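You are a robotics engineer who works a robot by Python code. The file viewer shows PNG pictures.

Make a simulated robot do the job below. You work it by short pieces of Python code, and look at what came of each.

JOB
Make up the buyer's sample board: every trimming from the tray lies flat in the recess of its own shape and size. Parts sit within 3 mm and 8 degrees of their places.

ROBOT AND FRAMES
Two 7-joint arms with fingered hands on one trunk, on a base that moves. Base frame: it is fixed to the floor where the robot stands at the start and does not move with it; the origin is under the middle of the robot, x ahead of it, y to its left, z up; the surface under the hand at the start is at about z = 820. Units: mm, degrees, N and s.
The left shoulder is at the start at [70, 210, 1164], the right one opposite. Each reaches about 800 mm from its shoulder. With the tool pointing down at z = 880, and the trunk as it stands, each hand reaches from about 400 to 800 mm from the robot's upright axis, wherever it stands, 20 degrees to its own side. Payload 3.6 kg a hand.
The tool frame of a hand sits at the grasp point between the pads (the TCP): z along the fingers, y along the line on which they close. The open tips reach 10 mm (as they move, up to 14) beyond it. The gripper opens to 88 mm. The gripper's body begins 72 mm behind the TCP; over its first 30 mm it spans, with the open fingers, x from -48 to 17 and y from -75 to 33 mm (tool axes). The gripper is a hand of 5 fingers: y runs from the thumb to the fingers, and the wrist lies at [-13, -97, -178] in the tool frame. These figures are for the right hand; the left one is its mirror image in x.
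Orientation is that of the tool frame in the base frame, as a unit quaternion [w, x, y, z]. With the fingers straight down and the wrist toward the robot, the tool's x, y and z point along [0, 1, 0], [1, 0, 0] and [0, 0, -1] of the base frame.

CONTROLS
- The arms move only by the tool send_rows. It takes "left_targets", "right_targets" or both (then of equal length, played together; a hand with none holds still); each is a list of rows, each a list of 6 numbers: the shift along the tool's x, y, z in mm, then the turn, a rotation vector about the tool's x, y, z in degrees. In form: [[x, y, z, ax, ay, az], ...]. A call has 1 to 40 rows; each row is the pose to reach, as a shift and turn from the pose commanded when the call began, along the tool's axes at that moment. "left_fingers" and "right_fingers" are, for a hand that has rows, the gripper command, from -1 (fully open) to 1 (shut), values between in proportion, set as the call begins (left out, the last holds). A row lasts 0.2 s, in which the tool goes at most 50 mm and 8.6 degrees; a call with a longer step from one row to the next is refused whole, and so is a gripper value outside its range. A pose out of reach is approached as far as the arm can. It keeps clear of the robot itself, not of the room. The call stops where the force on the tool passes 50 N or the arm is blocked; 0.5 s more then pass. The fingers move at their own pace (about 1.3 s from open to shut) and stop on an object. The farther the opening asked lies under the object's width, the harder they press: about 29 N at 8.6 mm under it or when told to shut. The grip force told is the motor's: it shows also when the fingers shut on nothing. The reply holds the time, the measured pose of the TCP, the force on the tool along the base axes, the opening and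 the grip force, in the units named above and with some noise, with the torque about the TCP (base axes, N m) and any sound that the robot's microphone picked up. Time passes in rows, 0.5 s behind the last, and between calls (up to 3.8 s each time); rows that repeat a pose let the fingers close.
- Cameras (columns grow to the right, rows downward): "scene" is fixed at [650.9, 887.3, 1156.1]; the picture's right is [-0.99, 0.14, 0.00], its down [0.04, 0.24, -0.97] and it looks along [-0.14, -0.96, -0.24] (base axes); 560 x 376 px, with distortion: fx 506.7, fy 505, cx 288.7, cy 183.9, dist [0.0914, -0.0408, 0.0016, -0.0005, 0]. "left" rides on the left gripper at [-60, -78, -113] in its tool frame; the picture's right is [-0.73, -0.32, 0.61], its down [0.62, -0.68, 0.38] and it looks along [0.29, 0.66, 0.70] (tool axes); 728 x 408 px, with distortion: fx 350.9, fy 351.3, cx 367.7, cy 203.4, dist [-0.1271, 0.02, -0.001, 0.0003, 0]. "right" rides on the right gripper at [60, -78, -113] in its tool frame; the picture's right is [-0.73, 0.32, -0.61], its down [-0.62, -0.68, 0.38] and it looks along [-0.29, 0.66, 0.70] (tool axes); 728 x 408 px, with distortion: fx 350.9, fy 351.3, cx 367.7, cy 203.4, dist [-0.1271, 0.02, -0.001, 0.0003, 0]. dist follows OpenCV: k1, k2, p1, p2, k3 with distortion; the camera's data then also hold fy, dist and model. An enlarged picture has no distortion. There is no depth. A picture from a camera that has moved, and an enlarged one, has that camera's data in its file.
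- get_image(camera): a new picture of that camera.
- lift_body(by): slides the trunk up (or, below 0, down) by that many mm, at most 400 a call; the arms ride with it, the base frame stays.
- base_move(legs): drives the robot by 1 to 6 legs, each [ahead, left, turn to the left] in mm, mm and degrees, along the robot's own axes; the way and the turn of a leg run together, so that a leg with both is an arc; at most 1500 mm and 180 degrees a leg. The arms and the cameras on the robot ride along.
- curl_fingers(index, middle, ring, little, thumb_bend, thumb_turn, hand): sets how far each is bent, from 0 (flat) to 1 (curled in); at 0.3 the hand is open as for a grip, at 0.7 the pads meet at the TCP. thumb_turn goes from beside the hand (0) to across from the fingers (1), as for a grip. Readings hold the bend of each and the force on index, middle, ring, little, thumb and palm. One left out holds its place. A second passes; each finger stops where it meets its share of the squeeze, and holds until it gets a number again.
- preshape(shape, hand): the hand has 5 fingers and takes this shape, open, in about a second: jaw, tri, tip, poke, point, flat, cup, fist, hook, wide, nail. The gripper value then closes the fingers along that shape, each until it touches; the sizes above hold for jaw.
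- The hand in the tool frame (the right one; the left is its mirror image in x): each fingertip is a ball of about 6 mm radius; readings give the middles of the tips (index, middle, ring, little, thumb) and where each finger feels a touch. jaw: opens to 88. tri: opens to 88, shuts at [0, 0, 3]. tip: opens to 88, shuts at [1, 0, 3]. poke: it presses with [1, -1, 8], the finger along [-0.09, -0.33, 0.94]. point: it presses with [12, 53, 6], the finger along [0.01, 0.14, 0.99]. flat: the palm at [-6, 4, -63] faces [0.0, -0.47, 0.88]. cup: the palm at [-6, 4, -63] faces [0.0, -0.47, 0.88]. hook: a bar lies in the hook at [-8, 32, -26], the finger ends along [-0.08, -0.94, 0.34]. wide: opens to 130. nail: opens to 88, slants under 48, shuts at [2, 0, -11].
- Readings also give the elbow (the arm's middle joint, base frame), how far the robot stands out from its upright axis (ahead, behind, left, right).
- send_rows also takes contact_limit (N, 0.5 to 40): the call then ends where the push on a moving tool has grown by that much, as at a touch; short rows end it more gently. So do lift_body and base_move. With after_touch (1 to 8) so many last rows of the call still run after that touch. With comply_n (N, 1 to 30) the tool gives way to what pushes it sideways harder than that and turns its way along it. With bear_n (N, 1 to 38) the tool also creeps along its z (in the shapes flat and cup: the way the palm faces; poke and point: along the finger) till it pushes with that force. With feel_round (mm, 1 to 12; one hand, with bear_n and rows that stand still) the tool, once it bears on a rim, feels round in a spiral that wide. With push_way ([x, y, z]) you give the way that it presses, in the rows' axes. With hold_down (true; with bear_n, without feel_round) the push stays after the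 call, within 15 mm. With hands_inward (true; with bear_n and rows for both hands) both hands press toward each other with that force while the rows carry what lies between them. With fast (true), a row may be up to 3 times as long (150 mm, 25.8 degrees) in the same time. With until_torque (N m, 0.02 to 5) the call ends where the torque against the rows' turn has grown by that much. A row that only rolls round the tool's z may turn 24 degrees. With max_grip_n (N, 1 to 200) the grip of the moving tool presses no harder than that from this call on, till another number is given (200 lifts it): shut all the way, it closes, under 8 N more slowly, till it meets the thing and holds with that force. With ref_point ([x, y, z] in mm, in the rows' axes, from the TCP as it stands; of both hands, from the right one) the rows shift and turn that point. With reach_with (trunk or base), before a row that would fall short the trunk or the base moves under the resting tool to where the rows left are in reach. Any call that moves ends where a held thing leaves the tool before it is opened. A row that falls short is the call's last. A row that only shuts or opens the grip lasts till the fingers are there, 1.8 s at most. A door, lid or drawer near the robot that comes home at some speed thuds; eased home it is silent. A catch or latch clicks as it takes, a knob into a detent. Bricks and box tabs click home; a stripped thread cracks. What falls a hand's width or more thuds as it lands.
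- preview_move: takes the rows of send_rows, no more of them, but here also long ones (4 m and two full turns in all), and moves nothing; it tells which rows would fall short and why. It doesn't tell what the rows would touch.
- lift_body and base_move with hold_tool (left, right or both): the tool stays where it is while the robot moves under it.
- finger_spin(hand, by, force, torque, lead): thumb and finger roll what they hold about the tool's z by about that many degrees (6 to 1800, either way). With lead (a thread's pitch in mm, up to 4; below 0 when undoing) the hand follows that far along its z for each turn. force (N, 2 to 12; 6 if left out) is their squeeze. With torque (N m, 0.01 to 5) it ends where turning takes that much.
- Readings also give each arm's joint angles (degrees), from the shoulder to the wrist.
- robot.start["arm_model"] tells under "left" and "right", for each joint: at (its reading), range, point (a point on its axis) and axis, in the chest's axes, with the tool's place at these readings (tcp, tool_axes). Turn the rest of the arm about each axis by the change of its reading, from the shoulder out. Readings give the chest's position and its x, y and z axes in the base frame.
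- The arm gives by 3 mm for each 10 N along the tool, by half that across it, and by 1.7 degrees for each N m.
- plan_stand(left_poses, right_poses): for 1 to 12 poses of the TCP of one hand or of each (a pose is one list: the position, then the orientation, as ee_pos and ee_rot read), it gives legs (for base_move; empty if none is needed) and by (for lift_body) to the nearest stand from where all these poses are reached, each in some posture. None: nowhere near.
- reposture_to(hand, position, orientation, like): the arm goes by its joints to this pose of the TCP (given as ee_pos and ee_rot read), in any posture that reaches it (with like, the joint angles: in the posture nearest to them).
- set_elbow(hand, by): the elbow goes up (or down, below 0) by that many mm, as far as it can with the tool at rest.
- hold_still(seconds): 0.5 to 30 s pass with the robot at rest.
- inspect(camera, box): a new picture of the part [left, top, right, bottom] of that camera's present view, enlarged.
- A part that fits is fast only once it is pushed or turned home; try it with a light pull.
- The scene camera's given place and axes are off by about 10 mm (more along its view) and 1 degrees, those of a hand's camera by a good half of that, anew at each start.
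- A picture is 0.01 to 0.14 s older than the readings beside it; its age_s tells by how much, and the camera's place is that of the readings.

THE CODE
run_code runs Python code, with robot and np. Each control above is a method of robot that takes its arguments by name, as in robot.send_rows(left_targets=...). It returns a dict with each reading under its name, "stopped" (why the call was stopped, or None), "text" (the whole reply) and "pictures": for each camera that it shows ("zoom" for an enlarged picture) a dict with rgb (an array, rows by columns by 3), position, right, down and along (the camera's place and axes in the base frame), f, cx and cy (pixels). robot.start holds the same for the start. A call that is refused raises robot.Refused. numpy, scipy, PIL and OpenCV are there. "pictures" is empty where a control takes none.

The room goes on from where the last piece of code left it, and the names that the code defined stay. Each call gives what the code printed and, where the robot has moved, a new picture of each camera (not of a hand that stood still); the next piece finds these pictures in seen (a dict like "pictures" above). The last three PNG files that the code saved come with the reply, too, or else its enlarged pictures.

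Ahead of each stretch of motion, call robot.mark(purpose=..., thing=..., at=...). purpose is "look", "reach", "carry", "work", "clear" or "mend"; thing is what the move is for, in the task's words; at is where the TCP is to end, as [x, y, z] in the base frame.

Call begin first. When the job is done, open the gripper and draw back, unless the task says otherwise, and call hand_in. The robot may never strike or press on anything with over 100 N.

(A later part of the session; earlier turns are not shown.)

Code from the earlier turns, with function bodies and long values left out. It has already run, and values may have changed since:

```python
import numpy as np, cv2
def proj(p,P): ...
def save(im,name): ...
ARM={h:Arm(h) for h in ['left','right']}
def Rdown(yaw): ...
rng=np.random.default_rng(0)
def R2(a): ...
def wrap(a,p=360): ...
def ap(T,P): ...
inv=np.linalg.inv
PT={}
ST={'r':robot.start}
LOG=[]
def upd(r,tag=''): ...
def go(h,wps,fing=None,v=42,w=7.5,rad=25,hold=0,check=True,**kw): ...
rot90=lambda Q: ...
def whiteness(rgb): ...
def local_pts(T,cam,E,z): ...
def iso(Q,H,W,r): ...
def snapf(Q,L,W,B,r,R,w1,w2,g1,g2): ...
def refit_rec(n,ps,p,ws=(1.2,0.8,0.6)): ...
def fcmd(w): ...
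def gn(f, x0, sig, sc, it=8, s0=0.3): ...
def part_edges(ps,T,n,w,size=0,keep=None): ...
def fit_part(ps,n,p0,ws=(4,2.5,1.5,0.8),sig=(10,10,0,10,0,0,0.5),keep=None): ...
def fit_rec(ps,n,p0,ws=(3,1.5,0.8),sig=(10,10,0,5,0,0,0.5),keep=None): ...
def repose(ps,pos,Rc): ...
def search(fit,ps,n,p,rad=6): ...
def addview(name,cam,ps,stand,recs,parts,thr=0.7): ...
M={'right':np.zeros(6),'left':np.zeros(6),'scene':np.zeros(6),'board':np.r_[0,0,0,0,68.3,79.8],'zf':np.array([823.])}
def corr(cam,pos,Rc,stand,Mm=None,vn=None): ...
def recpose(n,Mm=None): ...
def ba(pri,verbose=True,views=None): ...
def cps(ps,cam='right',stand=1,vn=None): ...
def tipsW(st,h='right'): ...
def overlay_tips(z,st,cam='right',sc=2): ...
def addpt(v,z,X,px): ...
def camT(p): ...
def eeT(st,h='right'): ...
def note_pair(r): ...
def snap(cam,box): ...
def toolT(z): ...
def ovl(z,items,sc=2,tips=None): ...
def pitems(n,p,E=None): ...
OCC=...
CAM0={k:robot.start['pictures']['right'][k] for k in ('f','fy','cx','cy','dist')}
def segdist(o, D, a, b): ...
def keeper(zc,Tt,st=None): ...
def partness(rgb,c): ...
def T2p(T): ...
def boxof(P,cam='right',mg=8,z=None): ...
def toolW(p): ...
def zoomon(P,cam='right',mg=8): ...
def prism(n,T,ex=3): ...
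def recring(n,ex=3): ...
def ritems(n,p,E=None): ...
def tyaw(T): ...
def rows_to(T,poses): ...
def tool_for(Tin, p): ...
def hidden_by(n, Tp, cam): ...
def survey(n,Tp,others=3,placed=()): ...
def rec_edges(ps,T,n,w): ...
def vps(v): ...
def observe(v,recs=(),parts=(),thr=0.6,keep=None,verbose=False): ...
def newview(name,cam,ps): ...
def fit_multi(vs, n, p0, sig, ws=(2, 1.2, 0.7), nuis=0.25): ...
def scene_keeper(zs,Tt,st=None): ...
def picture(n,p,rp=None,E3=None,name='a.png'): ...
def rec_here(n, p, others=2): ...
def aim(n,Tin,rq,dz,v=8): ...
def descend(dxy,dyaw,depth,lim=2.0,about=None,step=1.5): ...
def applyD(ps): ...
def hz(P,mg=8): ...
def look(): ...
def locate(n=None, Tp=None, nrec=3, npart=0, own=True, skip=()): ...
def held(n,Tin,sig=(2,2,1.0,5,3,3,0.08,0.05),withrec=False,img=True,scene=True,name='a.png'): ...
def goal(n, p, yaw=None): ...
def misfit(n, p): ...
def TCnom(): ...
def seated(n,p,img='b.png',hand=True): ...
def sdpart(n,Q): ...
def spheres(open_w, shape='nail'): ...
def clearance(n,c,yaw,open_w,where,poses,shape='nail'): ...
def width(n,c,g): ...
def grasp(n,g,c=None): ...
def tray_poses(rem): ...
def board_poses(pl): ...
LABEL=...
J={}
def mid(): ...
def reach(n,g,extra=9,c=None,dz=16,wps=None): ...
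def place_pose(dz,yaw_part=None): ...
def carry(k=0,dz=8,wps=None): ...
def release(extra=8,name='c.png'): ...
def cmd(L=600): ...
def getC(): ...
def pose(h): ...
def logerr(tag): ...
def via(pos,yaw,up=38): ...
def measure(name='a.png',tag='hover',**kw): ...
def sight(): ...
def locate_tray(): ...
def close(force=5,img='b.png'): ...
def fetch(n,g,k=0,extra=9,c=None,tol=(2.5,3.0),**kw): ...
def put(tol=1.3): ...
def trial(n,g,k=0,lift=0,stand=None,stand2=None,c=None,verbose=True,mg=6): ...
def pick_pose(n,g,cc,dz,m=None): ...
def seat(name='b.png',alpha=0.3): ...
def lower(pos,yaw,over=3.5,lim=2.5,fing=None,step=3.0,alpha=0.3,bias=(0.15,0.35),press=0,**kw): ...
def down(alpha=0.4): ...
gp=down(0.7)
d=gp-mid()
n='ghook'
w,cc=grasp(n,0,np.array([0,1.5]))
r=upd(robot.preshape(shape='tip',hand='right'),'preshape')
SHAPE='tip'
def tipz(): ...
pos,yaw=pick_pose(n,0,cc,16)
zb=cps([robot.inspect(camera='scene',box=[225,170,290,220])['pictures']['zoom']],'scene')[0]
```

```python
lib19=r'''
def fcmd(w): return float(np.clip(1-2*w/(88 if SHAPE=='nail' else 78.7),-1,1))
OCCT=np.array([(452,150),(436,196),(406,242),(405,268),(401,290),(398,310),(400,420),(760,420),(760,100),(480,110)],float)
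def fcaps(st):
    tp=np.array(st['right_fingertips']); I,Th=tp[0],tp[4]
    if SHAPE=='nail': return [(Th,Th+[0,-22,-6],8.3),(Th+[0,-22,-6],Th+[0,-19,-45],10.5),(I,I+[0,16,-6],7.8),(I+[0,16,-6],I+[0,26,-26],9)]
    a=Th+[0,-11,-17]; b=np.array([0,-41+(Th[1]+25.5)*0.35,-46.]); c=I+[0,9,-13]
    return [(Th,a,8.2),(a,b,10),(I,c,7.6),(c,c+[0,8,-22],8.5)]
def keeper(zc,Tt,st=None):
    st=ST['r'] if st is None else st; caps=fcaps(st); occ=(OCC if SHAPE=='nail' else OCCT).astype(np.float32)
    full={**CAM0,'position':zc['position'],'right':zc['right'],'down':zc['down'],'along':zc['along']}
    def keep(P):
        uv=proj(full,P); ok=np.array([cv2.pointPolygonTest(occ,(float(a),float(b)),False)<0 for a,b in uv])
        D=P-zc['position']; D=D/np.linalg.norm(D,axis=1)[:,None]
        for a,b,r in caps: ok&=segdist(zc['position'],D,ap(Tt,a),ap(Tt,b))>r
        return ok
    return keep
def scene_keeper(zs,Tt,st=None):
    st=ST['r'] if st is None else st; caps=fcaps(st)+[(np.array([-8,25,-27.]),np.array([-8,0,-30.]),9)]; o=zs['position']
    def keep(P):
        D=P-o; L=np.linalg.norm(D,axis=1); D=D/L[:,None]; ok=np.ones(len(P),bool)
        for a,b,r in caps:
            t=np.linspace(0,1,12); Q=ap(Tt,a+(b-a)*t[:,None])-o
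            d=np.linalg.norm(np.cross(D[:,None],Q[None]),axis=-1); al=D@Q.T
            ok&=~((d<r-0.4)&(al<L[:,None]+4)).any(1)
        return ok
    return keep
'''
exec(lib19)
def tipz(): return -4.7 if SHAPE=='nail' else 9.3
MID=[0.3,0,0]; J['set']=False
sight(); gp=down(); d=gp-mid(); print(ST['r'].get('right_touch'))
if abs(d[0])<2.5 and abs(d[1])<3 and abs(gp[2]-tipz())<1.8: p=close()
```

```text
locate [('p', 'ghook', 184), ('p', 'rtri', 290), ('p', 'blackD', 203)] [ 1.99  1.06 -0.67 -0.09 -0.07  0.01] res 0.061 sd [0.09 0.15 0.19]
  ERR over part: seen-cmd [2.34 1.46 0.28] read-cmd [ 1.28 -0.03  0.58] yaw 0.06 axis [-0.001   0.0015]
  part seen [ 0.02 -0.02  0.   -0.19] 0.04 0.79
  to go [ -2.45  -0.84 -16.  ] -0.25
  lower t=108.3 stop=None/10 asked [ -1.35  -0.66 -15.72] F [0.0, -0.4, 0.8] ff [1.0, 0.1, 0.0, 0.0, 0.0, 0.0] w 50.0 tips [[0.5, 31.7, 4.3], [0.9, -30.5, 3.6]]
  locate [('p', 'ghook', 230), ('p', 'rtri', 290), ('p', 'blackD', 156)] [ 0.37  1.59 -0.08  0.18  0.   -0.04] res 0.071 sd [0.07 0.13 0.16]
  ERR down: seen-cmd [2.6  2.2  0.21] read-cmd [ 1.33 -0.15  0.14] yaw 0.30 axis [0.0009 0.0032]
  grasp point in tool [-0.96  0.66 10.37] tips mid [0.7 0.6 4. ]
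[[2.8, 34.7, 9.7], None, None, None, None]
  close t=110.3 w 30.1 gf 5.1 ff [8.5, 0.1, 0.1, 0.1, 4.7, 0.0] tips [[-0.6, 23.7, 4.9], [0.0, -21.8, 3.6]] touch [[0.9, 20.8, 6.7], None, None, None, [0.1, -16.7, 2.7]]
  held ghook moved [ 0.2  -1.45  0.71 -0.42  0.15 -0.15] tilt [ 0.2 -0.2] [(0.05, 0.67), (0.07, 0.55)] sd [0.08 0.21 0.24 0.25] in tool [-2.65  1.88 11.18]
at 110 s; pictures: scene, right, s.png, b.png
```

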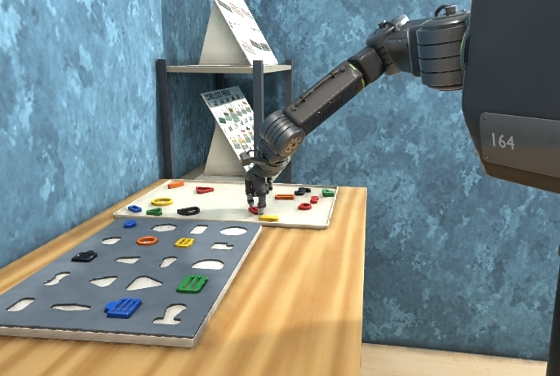

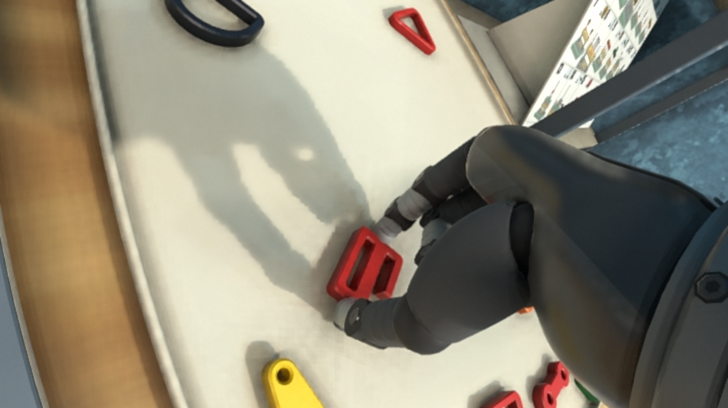

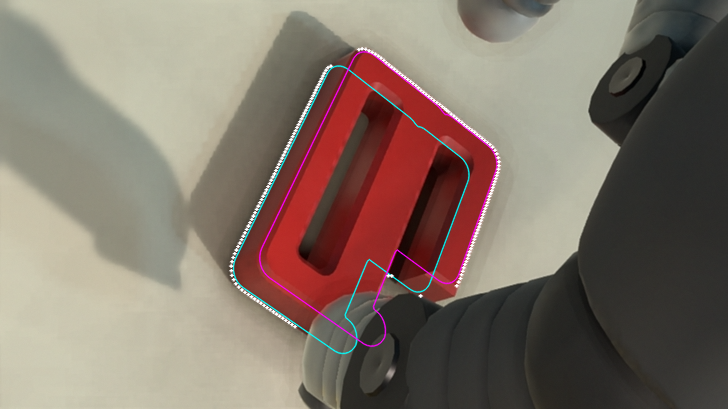

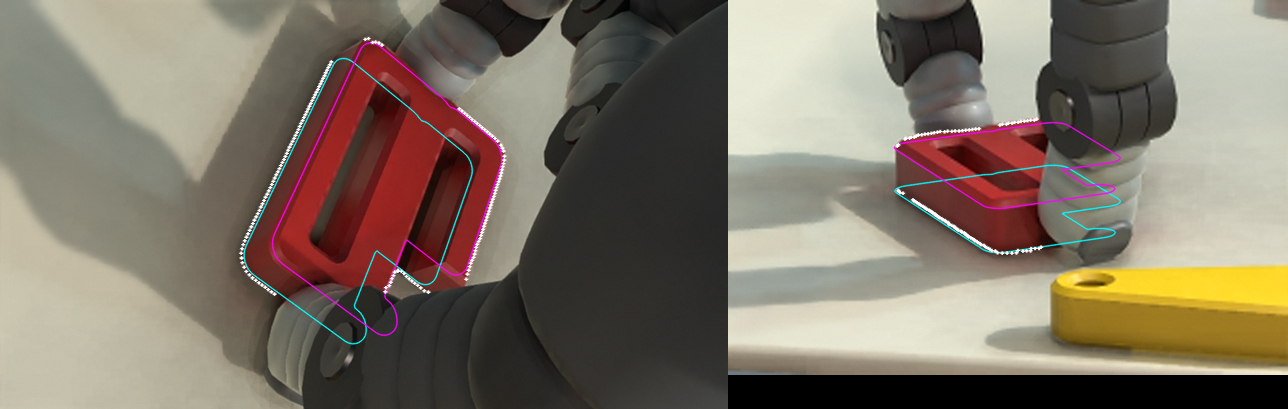

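```python
def fcmd(w): return float(np.clip(1-2*w/88,-1,1))
def liftcheck(d=12,name='a.png'):
    n=J['n']; r=upd(robot.send_rows(right_targets=[[0,0,-d*u,0,0,0] for u in (0.3,0.75,1)]),'lift')
    print(f"  lift t={r['time_s']} stop {r['stopped']} w {r['right_grip_width']} ff {r['right_finger forces']} tips {np.array(r['right_fingertips'])[[0,4]].tolist()} touch {r.get('right_touch')}")
    Tt=look(); Tt=locate(n,Tt@J['Tin'],nrec=1,npart=3,own=False); J['Tin'],p=held(n,J['Tin'],name=name); return p
p=liftcheck()
```

```text
lift t=111.4 stop None w 29.7 ff [4.8, 0.0, 0.0, 0.1, 4.8, 0.1] tips [[0.5, 21.4, 4.4], [0.0, -21.8, 3.6]] touch [[0.1, 18.6, 4.3], None, None, None, [0.0, -17.2, 2.4]]
  locate [('p', 'rtri', 290), ('p', 'blackD', 178)] [ 1.44  1.25 -1.06 -0.08  0.15  0.04] res 0.069 sd [0.22 0.22 0.33]
  held ghook moved [ 0.76  1.91  1.94 -0.08  1.26  0.67] tilt [1.  0.6] [(0.05, 0.62), (0.1, 0.45)] sd [0.1  0.27 0.32 0.28] in tool [-1.33  0.31  9.24]
at 111 s; pictures: scene, right, a.png
```

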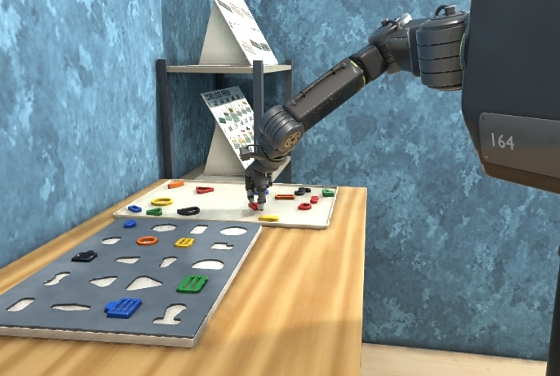

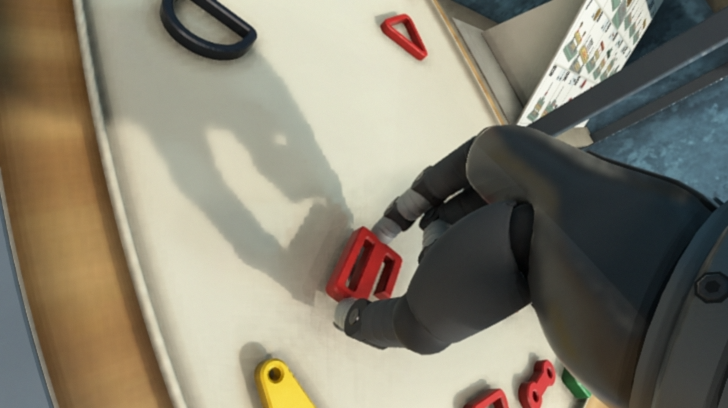

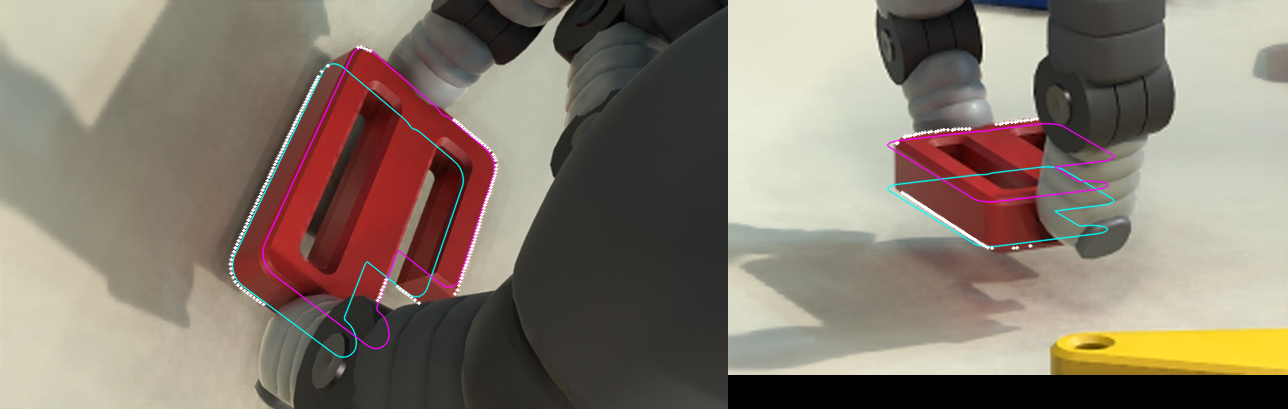

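```python
J['Tin'][:3,3]=[-1.9,1.0,10.2]
carry(0); print(ST['r']['right_fingertips'],ST['r'].get('right_touch'))
if abs(J['p'][4:6]).max()<5: put()
```

```text
t=114.5 right pos [633.8  33.  856.4] yaw -16.76 z-axis [0. 0.] F [-0.1, 0.3, -0.3] w 29.4 gf 4.8 q [70.9, 100.5, -102.6, 132.5, 28.3, -58.2, 90.4] stop None
  locate [('r', 'blackD', 274), ('r', 'pull', 208), ('r', 'trap', 210), ('r', 'ghook', 83)] [ 0.01  0.92  0.88  0.04  0.03 -0.02] res 0.035 sd [0.07 0.05 0.14]
  ERR hover: seen-cmd [ 2.1 -1.6  1.1] read-cmd [ 1.42 -2.78 -0.12] yaw 0.18 axis [ 0.0003 -0.0019]
  held ghook moved [ 0.06  0.01 -0.34  0.25 -0.76 -1.66] tilt [ 0.3 -1.2] [(0.04, 0.68), (0.03, 0.74)] sd [0.13 0.17 0.24 0.24] in tool [-1.88  1.05 10.54]
  part-rec [ 1.97 -1.97  8.68] 0.45 worst 2.86
[[0.5, 21.4, 4.4], [-6.8, -1.4, -47.1], [-21.4, -3.7, -54.1], [-30.6, -5.0, -57.7], [0.0, -21.8, 3.6]] [[0.2, 18.5, 4.2], None, None, None, [0.4, -17.6, 3.7]]
  lower t=116.5 stop=stopped in row 8 (/8 asked [-0.63  0.48 -7.58] F [-0.9, -0.8, -0.7] ff [4.7, 0.0, 0.0, 0.0, 4.5, 0.1] w 29.1 tips [[0.5, 21.4, 4.4], [0.0, -21.8, 3.6]]
  locate [('r', 'blackD', 278), ('r', 'pull', 208), ('r', 'trap', 209), ('r', 'ghook', 4)] [ 0.47  1.43  1.04 -0.03  0.01 -0.  ] res 0.03 sd [0.09 0.05 0.17]
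  ERR seat: seen-cmd [0.12 1.06 2.42] read-cmd [0.25 0.43 0.5 ] yaw 0.17 axis [-0.0016 -0.0015]
  held ghook moved [ 0.12 -0.1  -0.27 -0.18 -0.25 -0.19] tilt [ 0.1 -1.3] [(0.04, 0.67), (0.04, 0.73)] sd [0.13 0.17 0.24 0.24] in tool [-1.94  1.2  10.81]
  part-rec [0.14 1.08 0.72] -0.14 worst 1.11
  open t=118.0 w 44.5 F [-0.1, -0.2, 0.4] []
  locate [('r', 'blackD', 278), ('r', 'pull', 208), ('r', 'trap', 208), ('r', 'ghook', 12)] [ 0.19  0.9   0.42  0.03  0.08 -0.04] res 0.029 sd [0.09 0.05 0.16]
  SEATED? ghook part-rec [ 0.3  -0.51 -3.3 ] -1.31 tilt [-0.3 -0.2] [(0.06, 0.47), (0.03, 0.5)] sd [0.14 0.19 0.21 0.44 0.57 0.39]
  -> seated 7
at 118 s; pictures: scene, right, a.png, b.png, c.png
```

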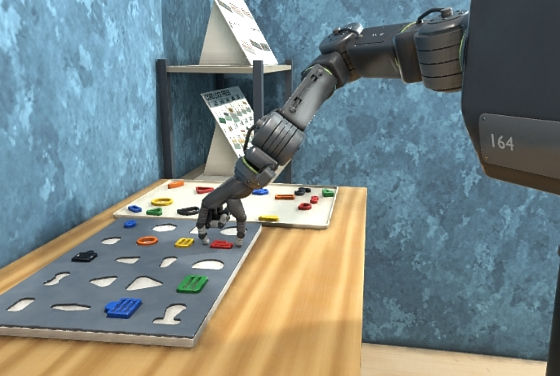

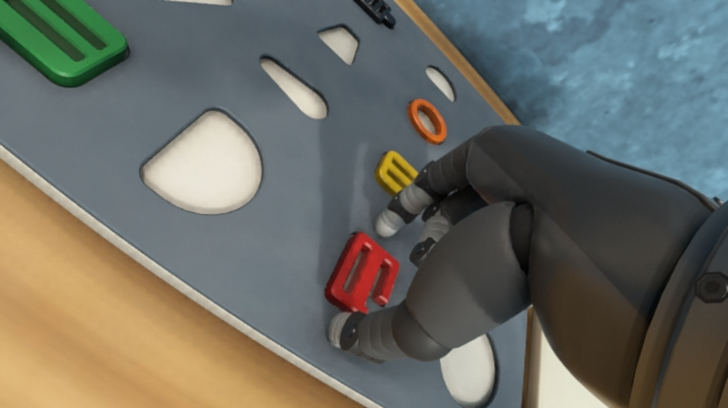

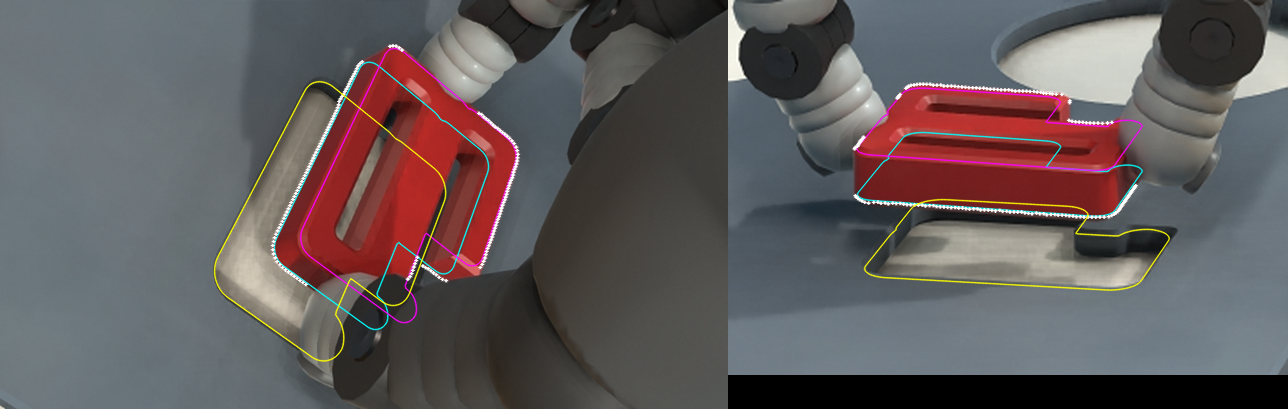

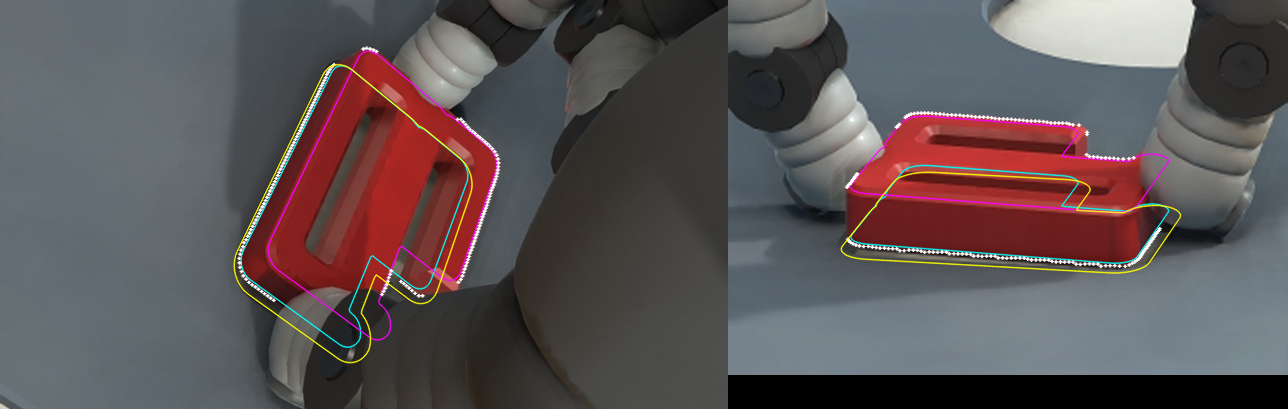

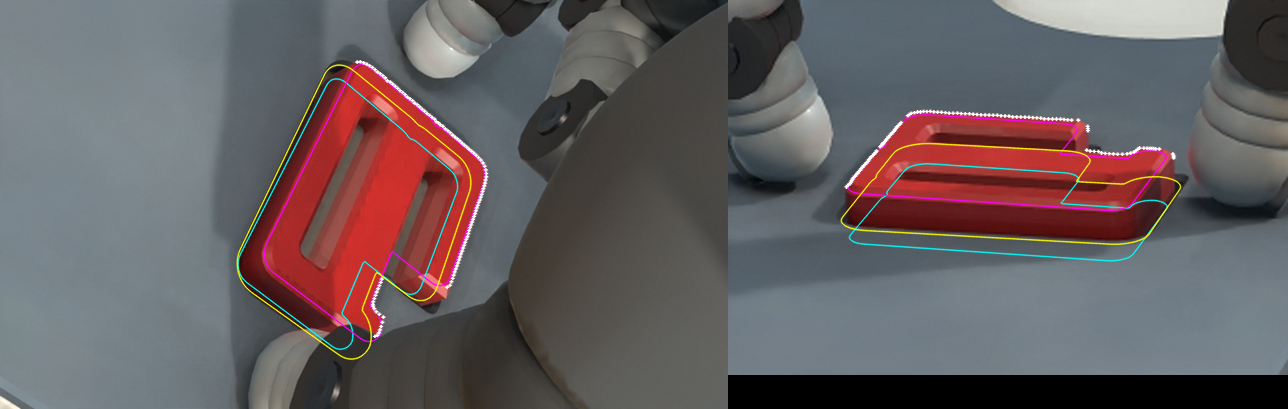

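```python
def tipz(): return -4.7 if SHAPE=='nail' else 10.2
def seat(name='b.png',alpha=0.1):
    pos,yaw=place_pose(0); lower(pos,yaw,over=4.5,lim=2.2,step=2,alpha=alpha,bias=(0.15,0.55)); return measure(name,'seat')
def down(alpha=0.4):
    n=J['n']; pos,yaw=pick_pose(n,J['g'],J['cc'],0); w0=ST['r']['right_grip_width']
    lower(pos,yaw,fing=None if -2<w0-J['open']<5 else fcmd(J['open']+(2.5 if w0>J['open'] else 0)),alpha=alpha,bias=(0.4,0.7),press=1.0)
    Tt=locate_tray(); logerr('down'); g=ap(inv(Tt),np.r_[PT[n][:2]+R2(PT[n][3])@J['cc'],M['zf'][0]])
    print('  grasp point in tool',g.round(2),'tips mid',mid().round(1)); return g
def fetch(n,g,k=0,extra=10,c=None,tol=(2.5,3.0),**kw):
    reach(n,g,extra,c,**kw)
    q,e,fr=J['seen']
    if fr<0.25: print('STOP: part not seen well'); return False
    gp=down(); d=gp-mid()
    if abs(d[0])>tol[0] or abs(d[1])>tol[1] or abs(gp[2]-tipz())>1.8: print('STOP: off',d); return False
    p=close()
    if abs(ST['r']['right_grip_width']+4.3-J['w'])>3.5 or np.hypot(*p[4:6])>5: print('STOP: grasp'); return False
    if k is not None: carry(k); print('  tips',np.array(ST['r']['right_fingertips'])[[0,4]].tolist(),ST['r'].get('right_touch'))
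    return k is None or np.hypot(*J['p'][4:6])<7
if trial('hex',0) and fetch('hex',0): put()
```

```text
hex 0 0 pick 18 place 0 lift 0   True 
room (np.float64(38.39392624755095), 'oloop') (np.float64(20.361612606036353), 'oval')
t=121.5 right pos [ 526.  -360.9  851. ] yaw 0.78 z-axis [0. 0.] F [-0.5, 0.0, 0.2] w 52.2 gf 0.0 q [-0.4, 100.6, -97.5, 50.8, 56.9, 54.6, 69.1] stop None
  locate [('p', 'hex', 242), ('p', 'oloop', 257), ('p', 'yring', 294)] [-1.22  0.63 -0.28 -0.    0.09 -0.08] res 0.107 sd [0.09 0.06 0.13]
  ERR over part: seen-cmd [-0.38 -0.51 -0.25] read-cmd [ 0.04 -2.54  0.08] yaw -0.19 axis [-0.0028  0.0023]
  part seen [-0.07  0.06  0.   -0.17] 0.06 0.88
  to go [  0.49   0.64 -16.57] 0.03
  lower t=124.5 stop=None/10 asked [ -0.14  -0.36 -16.82] F [0.2, 0.3, 3.3] ff [2.4, 0.0, 0.1, 0.0, 0.2, 0.0] w 53.4 tips [[0.4, 32.2, 3.8], [0.0, -32.0, 2.8]]
  locate [('p', 'hex', 205), ('p', 'oloop', 257), ('p', 'yring', 208)] [-0.71  0.38 -0.7   0.06  0.1  -0.02] res 0.107 sd [0.09 0.05 0.12]
  ERR down: seen-cmd [0.6  0.74 1.43] read-cmd [ 1.31 -2.1   2.52] yaw -0.15 axis [-0.0011  0.0016]
  grasp point in tool [ 0.22 -0.41 10.31] tips mid [0.2 0.1 3.3]
  close t=125.7 w 36.1 gf 5.2 ff [4.2, 0.1, 0.1, 0.0, 2.2, 0.0] tips [[-0.2, 25.3, 4.1], [-0.2, -25.1, 3.0]] touch [[0.5, 24.5, 7.8], None, None, None, [0.9, -24.9, 6.1]]
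  held hex moved [ 0.86  0.39  0.62  0.28 -0.2   0.11] tilt [-0.2  0.1] [(0.05, 0.57), (0.07, 0.77)] sd [0.13 0.1  0.18 0.36] in tool [ 0.64  0.48 10.09]
t=128.6 right pos [739.6 -86.  855.7] yaw -17.74 z-axis [0. 0.] F [1.1, 0.2, -0.9] w 36.2 gf 4.9 q [7.0, 98.8, -40.0, 99.7, 51.1, -34.1, 71.1] stop None
  locate [('r', 'redD', 201), ('r', 'trap', 185), ('p', 'oring', 120), ('p', 'yglide', 159), ('r', 'hex', 68)] [-0.74  1.14  0.12  0.    0.04 -0.03] res 0.03 sd [0.08 0.06 0.12]
  ERR hover: seen-cmd [-1.38  1.87  2.56] read-cmd [-2.07  1.53  0.88] yaw 0.11 axis [-0.0051 -0.0001]
  held hex moved [-0.15  0.31  0.18 -0.02  0.15 -0.56] tilt [-0.2 -0.2] [(0.06, 0.57), (0.07, 0.8)] sd [0.13 0.16 0.23 0.34] in tool [0.89 0.24 9.92]
  part-rec [-1.3   2.22 10.06] 0.11 worst 2.56
  tips [[0.6, 24.2, 2.4], [-0.2, -25.1, 3.0]] [[-0.1, 20.0, 3.2], None, None, None, [-0.3, -20.9, 2.7]]
  lower t=130.6 stop=stopped in row 7 (/8 asked [-0.15 -1.08 -7.5 ] F [0.1, 0.2, -0.7] ff [4.6, 0.0, 0.1, 0.1, 4.9, 0.0] w 36.1 tips [[0.6, 24.2, 2.4], [-0.2, -25.1, 3.0]]
  locate [('r', 'redD', 202), ('p', 'oring', 121), ('p', 'oval', 51), ('r', 'hex', 50)] [-0.14  1.51 -0.01 -0.07 -0.13  0.01] res 0.049 sd [0.19 0.09 0.22]
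  ERR seat: seen-cmd [0.   0.47 1.16] read-cmd [-0.08 -0.33  0.58] yaw 0.30 axis [-0.0027 -0.0009]
  held hex moved [-0.21  0.16  0.22 -0.09 -0.09 -0.03] tilt [-0.3 -0.4] [(0.07, 0.57), (0.04, 0.8)] sd [0.14 0.16 0.22 0.33] in tool [ 0.98 -0.01  9.71]
  part-rec [-0.29 -0.06  0.88] 0.11 worst 0.3
  open t=132.1 w 49.1 F [-0.1, -0.3, -0.2] []
  locate [('r', 'redD', 202), ('p', 'oring', 121), ('p', 'oval', 48), ('r', 'hex', 0)] [-0.29  1.39  0.31 -0.01 -0.04  0.11] res 0.035 sd [0.22 0.1  0.26]
  SEATED? hex part-rec [-0.45 -0.34 -3.12] 0.54 tilt [-0.1  0.3] [(0.04, 0.55), (0.03, 0.49)] sd [0.15 0.17 0.21 0.41 0.32 0.31]
  -> seated 8
at 132 s; pictures: scene, right, a.png, b.png, c.png
```

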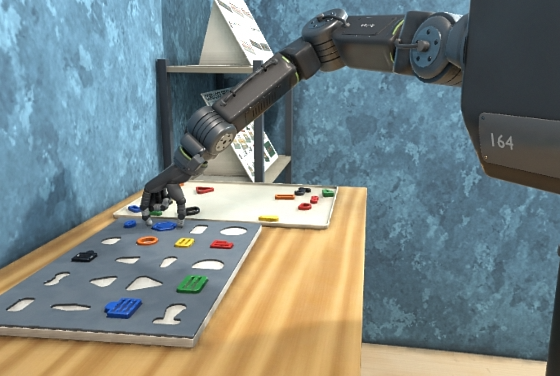

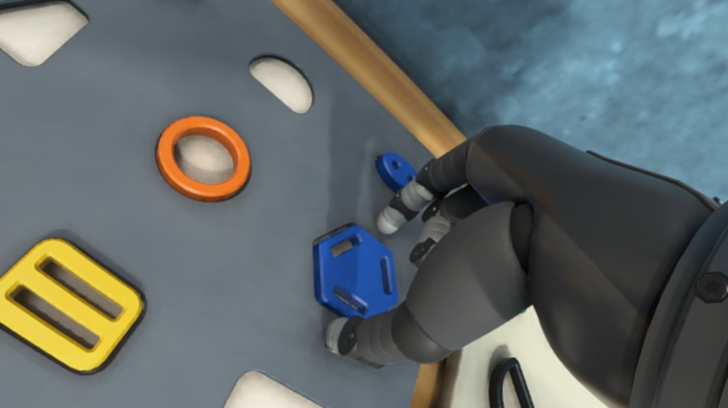

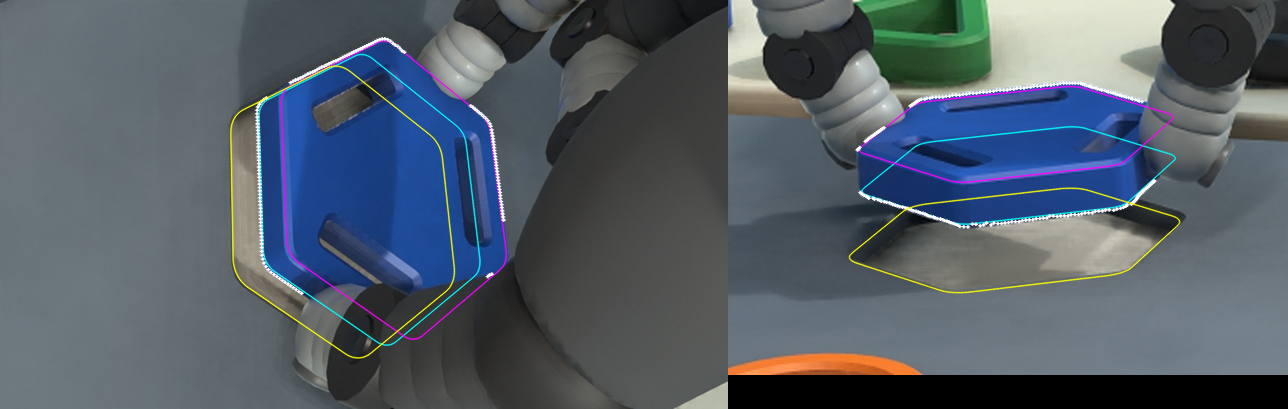

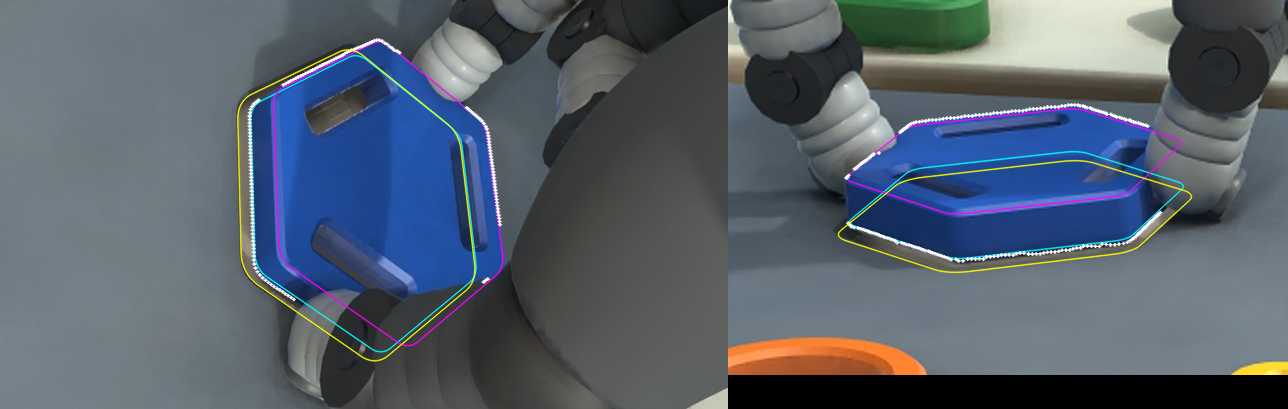

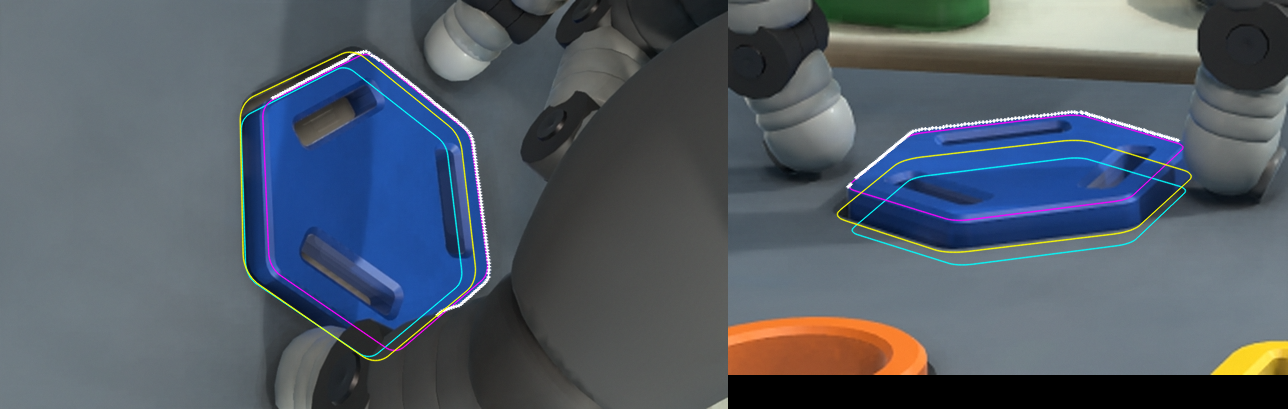

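```python
if trial('oloop',0) and fetch('oloop',0): put()
```

```text
oloop 0 0 pick -85 place 0 lift 0   True 
room (np.float64(19.03763586170108), 'snap') (np.float64(19.074571270387416), 'hex')
t=135.4 right pos [ 471.5 -300.7  850. ] yaw -102.59 z-axis [0. 0.] F [0.0, 0.4, 0.7] w 49.1 gf 0.2 q [19.8, 117.9, -86.5, 100.9, 63.4, -42.3, 134.9] stop None
  locate [('p', 'oloop', 239)] [ 0.7   0.99 -1.05  0.01 -0.03 -0.06] res 0.06 sd [0.2  0.18 0.32]
  ERR over part: seen-cmd [ 0.81  2.37 -0.98] read-cmd [0.2  1.33 0.18] yaw 0.10 axis [-0.0008  0.0049]
  part seen [ 0.   -0.04  0.    0.62] 0.04 0.91
  to go [ -1.1   -1.78 -14.84] 0.53
  lower t=137.8 stop=stopped in row 10 /10 asked [ -1.01  -1.06 -15.82] F [1.0, -0.5, 1.2] ff [1.0, 0.1, 0.0, 0.0, 0.2, 0.0] w 35.9 tips [[0.0, 22.5, 3.1], [0.3, -23.7, 1.3]]
  locate [('p', 'oloop', 171)] [ 1.26  0.49 -1.27  0.   -0.   -0.  ] res 0.031 sd [0.23 0.3  0.47]
  ERR down: seen-cmd [-0.45  1.03 -0.2 ] read-cmd [-0.65 -1.33 -0.6 ] yaw -0.05 axis [-0.0028  0.0038]
  grasp point in tool [ 1.66 -0.56  9.5 ] tips mid [ 0.2 -0.6  2.2]
  close t=139.7 w 18.3 gf 4.8 ff [8.3, 0.0, 0.0, 0.0, 4.8, 0.1] tips [[-0.5, 16.3, 4.1], [-0.5, -15.9, 3.3]] touch [[0.6, 14.9, 6.5], None, None, None, [0.6, -10.9, 2.7]]
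  held oloop moved [ 0.45 -2.15  0.37 -1.06 -0.25 -0.55] tilt [-0.2 -0.6] [(0.09, 0.42), (0.06, 0.71)] sd [0.13 0.16 0.23 0.37] in tool [1.87 0.22 8.56]
t=143.2 right pos [674.5 -66.5 854.9] yaw -16.53 z-axis [-0.0004  0.0002] F [-0.2, 0.0, 0.1] w 18.2 gf 5.3 q [11.7, 108.2, -54.8, 114.2, 32.6, -30.9, 94.7] stop None
  locate [('r', 'redD', 204), ('r', 'pull', 169), ('p', 'yglide', 115), ('p', 'oring', 114), ('r', 'oloop', 80)] [-1.07  0.99 -0.25 -0.01  0.03  0.1 ] res 0.042 sd [0.07 0.07 0.14]
  ERR hover: seen-cmd [ 1.87 -1.    0.98] read-cmd [ 0.72 -1.55 -0.56] yaw -0.05 axis [-0.0022 -0.0026]
  held oloop moved [ 0.7  -0.56 -1.81  0.73  0.09 -0.8 ] tilt [-0.1 -1.2] [(0.05, 0.52), (0.07, 0.73)] sd [0.14 0.16 0.24 0.23] in tool [ 1.53  1.05 10.37]
  part-rec [ 2.58 -1.1   7.16] 0.66 worst 3.0
  tips [[-0.5, 16.3, 4.1], [-0.5, -15.9, 3.3]] [[0.6, 11.4, 3.8], None, None, None, [-0.6, -11.2, 3.7]]
  lower t=145.1 stop=stopped in row 7 (/7 asked [-1.08 -0.37 -6.19] F [0.8, 0.2, -1.0] ff [5.0, 0.1, 0.1, 0.1, 4.8, 0.0] w 18.1 tips [[-0.5, 16.3, 4.1], [-0.5, -15.9, 3.3]]
  locate [('r', 'redD', 204), ('r', 'pull', 154), ('p', 'yglide', 115), ('p', 'oring', 114), ('r', 'oloop', 15)] [-1.17  0.59  0.42 -0.01  0.05 -0.03] res 0.054 sd [0.1  0.08 0.15]
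  ERR seat: seen-cmd [-0.11  0.06  0.5 ] read-cmd [-0.64  0.3   0.73] yaw 0.10 axis [-0.0015 -0.0026]
  held oloop moved [-0.17 -0.02  0.06 -0.17 -0.05 -0.36] tilt [-0.2 -1.6] [(0.05, 0.51), (0.05, 0.73)] sd [0.15 0.15 0.24 0.22] in tool [ 1.46  0.89 10.31]
  part-rec [-0.6  -0.51  0.75] -0.04 worst 0.79
  open t=146.5 w 29.8 F [0.1, 0.6, -0.5] []
  locate [('r', 'redD', 204), ('r', 'pull', 154), ('p', 'yglide', 115), ('p', 'oring', 114), ('r', 'oloop', 39)] [-1.22  0.78  0.36 -0.06  0.01 -0.07] res 0.056 sd [0.1  0.08 0.15]
  SEATED? oloop part-rec [ 0.7   0.62 -3.04] 0.17 tilt [-0.2  0.2] [(0.03, 0.45), (0.02, 0.5)] sd [0.16 0.21 0.26 0.39 0.45 0.63]
  -> seated 9
at 147 s; pictures: scene, right, a.png, b.png, c.png
```

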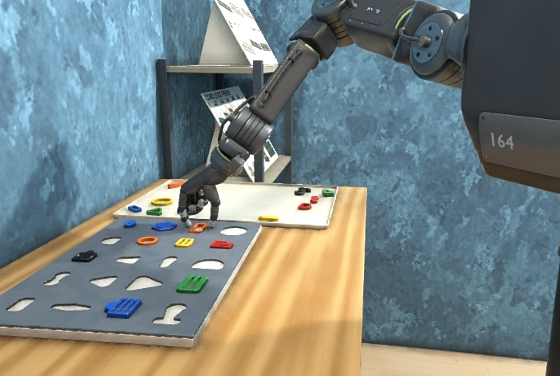

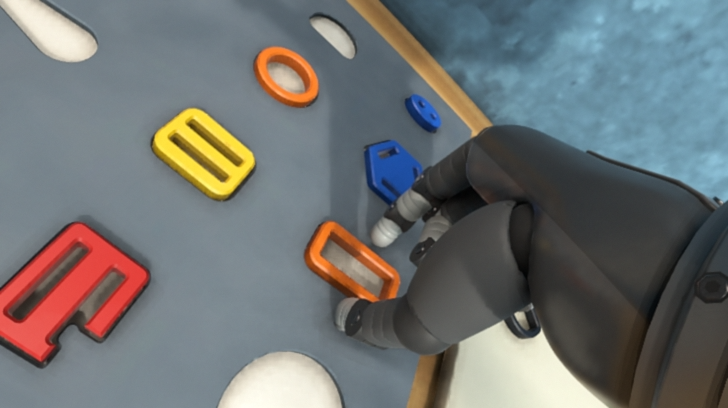

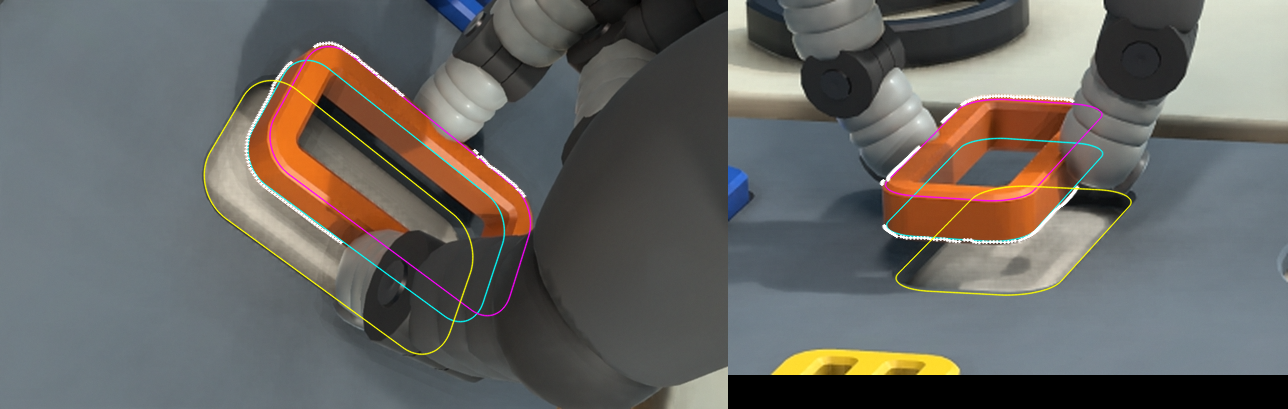

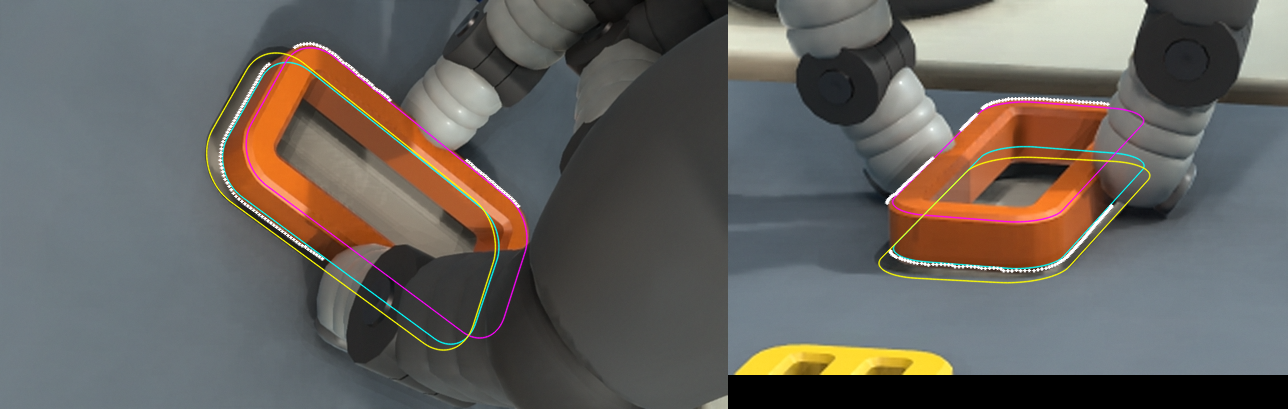

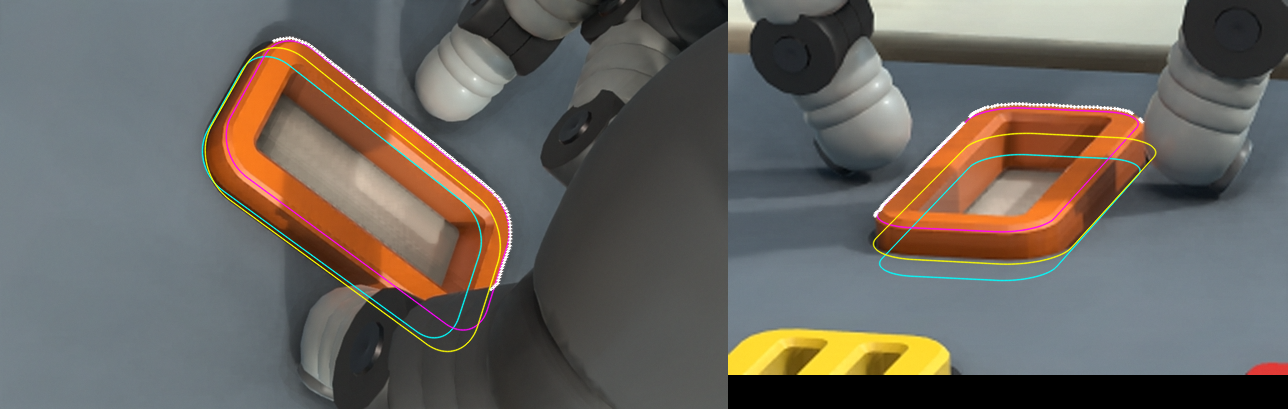

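```python
if trial('yring',-32,k=27) and fetch('yring',-32,k=27): put()
```

```text
yring -32 27 pick -15 place -5 lift 0   True 
room (np.float64(18.53957467367059), 'rim') (np.float64(21.04140815873738), 'oloop')
t=149.8 right pos [ 760.4 -304.   850. ] yaw -32.30 z-axis [-0.0006  0.0002] F [-0.2, 0.0, -0.3] w 58.9 gf 0.1 q [-66.1, 107.3, -0.2, 45.7, -18.2, 18.5, 166.7] stop None
  locate [('p', 'yring', 261), ('p', 'bloop', 136), ('p', 'gtri', 212)] [-0.03 -0.09 -0.6   0.04  0.06 -0.05] res 0.055 sd [0.09 0.07 0.11]
  ERR over part: seen-cmd [-1.51  3.25  0.89] read-cmd [-1.64  2.02  0.83] yaw -0.02 axis [-0.0007 -0.0001]
  part seen [0.1 0.1 0.  0. ] 0.04 0.84
  to go [  1.6   -3.18 -16.66] 0.02
  lower t=150.8 stop=None/10 asked [  0.29  -1.94 -15.77] F [-0.4, 0.3, -0.4] ff [0.0, 0.0, 0.0, 0.1, 0.0, 0.0] w 58.9 tips [[0.0, 35.3, 4.4], [0.2, -35.2, 3.1]]
  locate [('p', 'yring', 261), ('p', 'bloop', 136), ('p', 'gtri', 212)] [-0.02  2.05 -1.34  0.04  0.05 -0.09] res 0.046 sd [0.08 0.07 0.11]
  ERR down: seen-cmd [ 0.46  2.74 -0.66] read-cmd [-1.86  1.39 -0.26] yaw 0.09 axis [-0.0005 -0.0007]
  grasp point in tool [-2.12  3.44 27.3 ] tips mid [0.1 0.  3.8]
STOP: off [-2.22489575  3.39499045 23.54722637]
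at 151 s; pictures: scene, right, s.png
```

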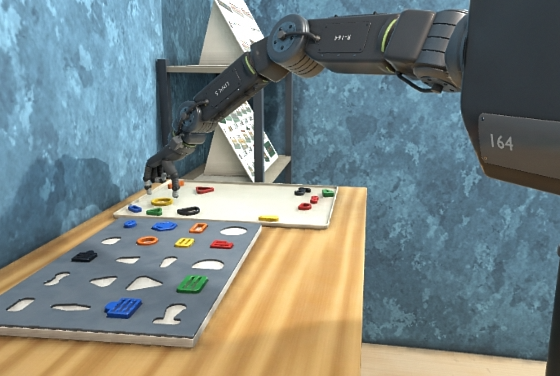

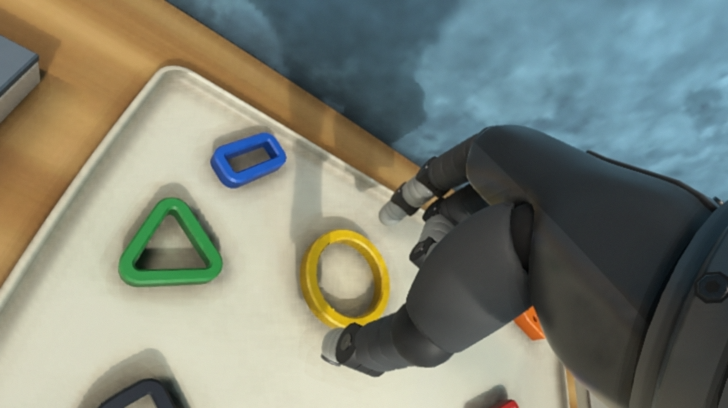

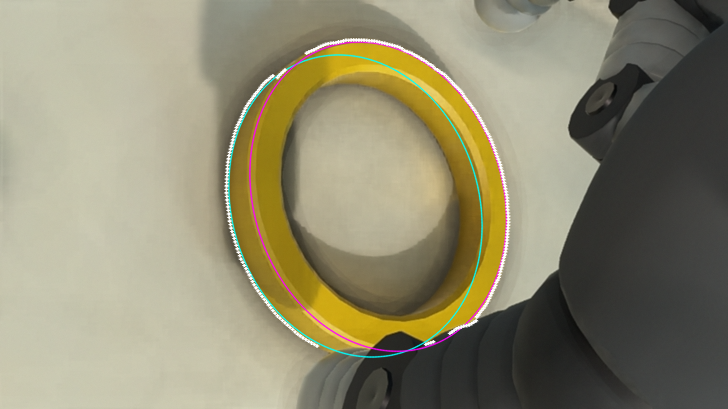

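```python
print('\n'.join(l for l in LOG[-1][1]['text'].split('\n') if not l.startswith('left')))
def chestT():
    T=np.eye(4); T[:3,:3]=np.array(ST['r']['chest axes']).T; T[:3,3]=ST['r']['chest position']; return T
A=ARM['right']; q0=np.array(ST['r']['right_joint angles']); Tc=inv(chestT())@eeT(ST['r'])
qs=rng.uniform(A.rng[:,0],A.rng[:,1],(300,7)); q,e,P=A.ik(Tc[:3,3],np.tile(Tc[:3,:3],(300,1,1)),qs,80,margin=1); ok=e<0.003
el=ap(chestT(),P[ok,3]); o=np.lexsort((el[:,2],np.sign(q[ok][:,4])))
for i in o[::6]: print(q[ok][i].round(),el[i].round())
```

```text
time_s: 150.8
right_ee_pos: [756.6, -301.4, 851.7]
right_ee_rot: [0.001, 0.875, 0.483, 0.0]
right_contact_force: [-0.4, 0.3, -0.4]
right_moment: [-0.01, -0.01, 0.0]
right_grip_width: 58.9
right_grip_force: 0.0
right_shape: tip
right_bend: [0.43, 0.93, 0.95, 0.96, 0.45, 0.99]
right_finger forces: [0.0, 0.0, 0.0, 0.1, 0.0, 0.0]
right_fingertips: [[0.0, 35.3, 4.4], [-7.2, -2.7, -40.3], [-20.7, -6.3, -47.1], [-31.2, -7.0, -52.4], [0.2, -35.2, 3.1]]
right_joint angles: [-65.2, 107.5, -1.2, 46.2, -18.3, 18.3, 167.0]
right_elbow: [477.4, -96.7, 1174.4]
right hand out of reach, approached as far as the arm can: row 1 (row 1: joint 1 at its end (1 is at the shoulder); short by 6.0 mm and 0.0 degrees)
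right joints allow a turn about the tool's z of: [10.0, 0.0]
trunk travel left (down, up): [-701.0, 239.0]
robot x, y, heading: [171.7, 336.8, 17.0]
stands out: [444.0, 267.0, 573.0, 831.0]
chest position: [170.9, 336.5, 1164.1]
chest axes: [[0.9559, 0.2937, -0.0013], [-0.2937, 0.9559, 0.0005], [0.0014, -0.0001, 1.0]]
[  26.   50.   47.   46. -163.   63.  166.] [ 464.  -51. 1010.]
[  24.   51.   44.   46. -160.   63.  168.] [ 459.  -56. 1011.]
[  22.   52.   41.   46. -156.   62.  170.] [ 454.  -61. 1013.]
[ 54.  40.  83.  46. -26. -61. -40.] [ 531.   -2. 1040.]
[ 69.  41. 101.  46. -48. -54. -51.] [ 551.    4. 1081.]
[ 79.  43. 115.  46. -64. -47. -57.] [ 556.   -3. 1115.]
[ 83.  45. 120.  46. -71. -44. -59.] [ 555.   -8. 1127.]
[  58.   84.  -88.   46.  -78.   30. -168.] [ 435. -117. 1134.]
[  93.   83. -132.   46.  -66.   26. -171.] [ 444. -114. 1148.]
[  93.   83. -133.   46.  -66.   26. -171.] [ 444. -114. 1148.]
[  93.   83. -133.   46.  -66.   26. -171.] [ 444. -114. 1148.]
[ 95.  50. 135.  46. -93. -34. -61.] [ 543.  -29. 1158.]
[ 102.   56.  146.   46. -112.  -27.  -58.] [ 528.  -47. 1174.]
[ 36.  44.  61.  46.   0. -65. -24.] [ 491.  -28. 1011.]
[ 15.  58.  29.  46.  38. -58.  -2.] [ 436.  -82. 1027.]
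[ 11.  62.  22.  46.  46. -55.   2.] [ 428.  -92. 1039.]
[ 58.  40.  88.  46. 147.  60. 137.] [ 538.    1. 1052.]
[  6.  70.   7.  46.  61. -48.   8.] [ 420. -108. 1065.]
[  7.  77. -12.  46.  77. -41.  12.] [ 421. -117. 1094.]
[ 79.  43. 115.  46. 115.  47. 123.] [ 556.   -4. 1115.]
[ 31.  83. -53.  46.  94. -33.  13.] [ 429. -119. 1123.]
[ 44.  84. -71.  46.  98. -32.  12.] [ 432. -118. 1129.]
[ 62.  84. -93.  46. 103. -30.  12.] [ 435. -117. 1136.]
[  79.   84. -115.   46.  108.  -28.   11.] [ 439. -116. 1142.]
[ 92.  49. 131.  46.  93.  36. 119.] [ 547.  -23. 1152.]
[ 94.  50. 135.  46.  88.  34. 119.] [ 544.  -28. 1158.]
[ 99.  54. 142.  46.  75.  29. 120.] [ 534.  -41. 1169.]
[101.  55. 145.  46.  69.  27. 122.] [ 529.  -46. 1173.]
at 151 s; pictures: none, as the robot has not moved
```

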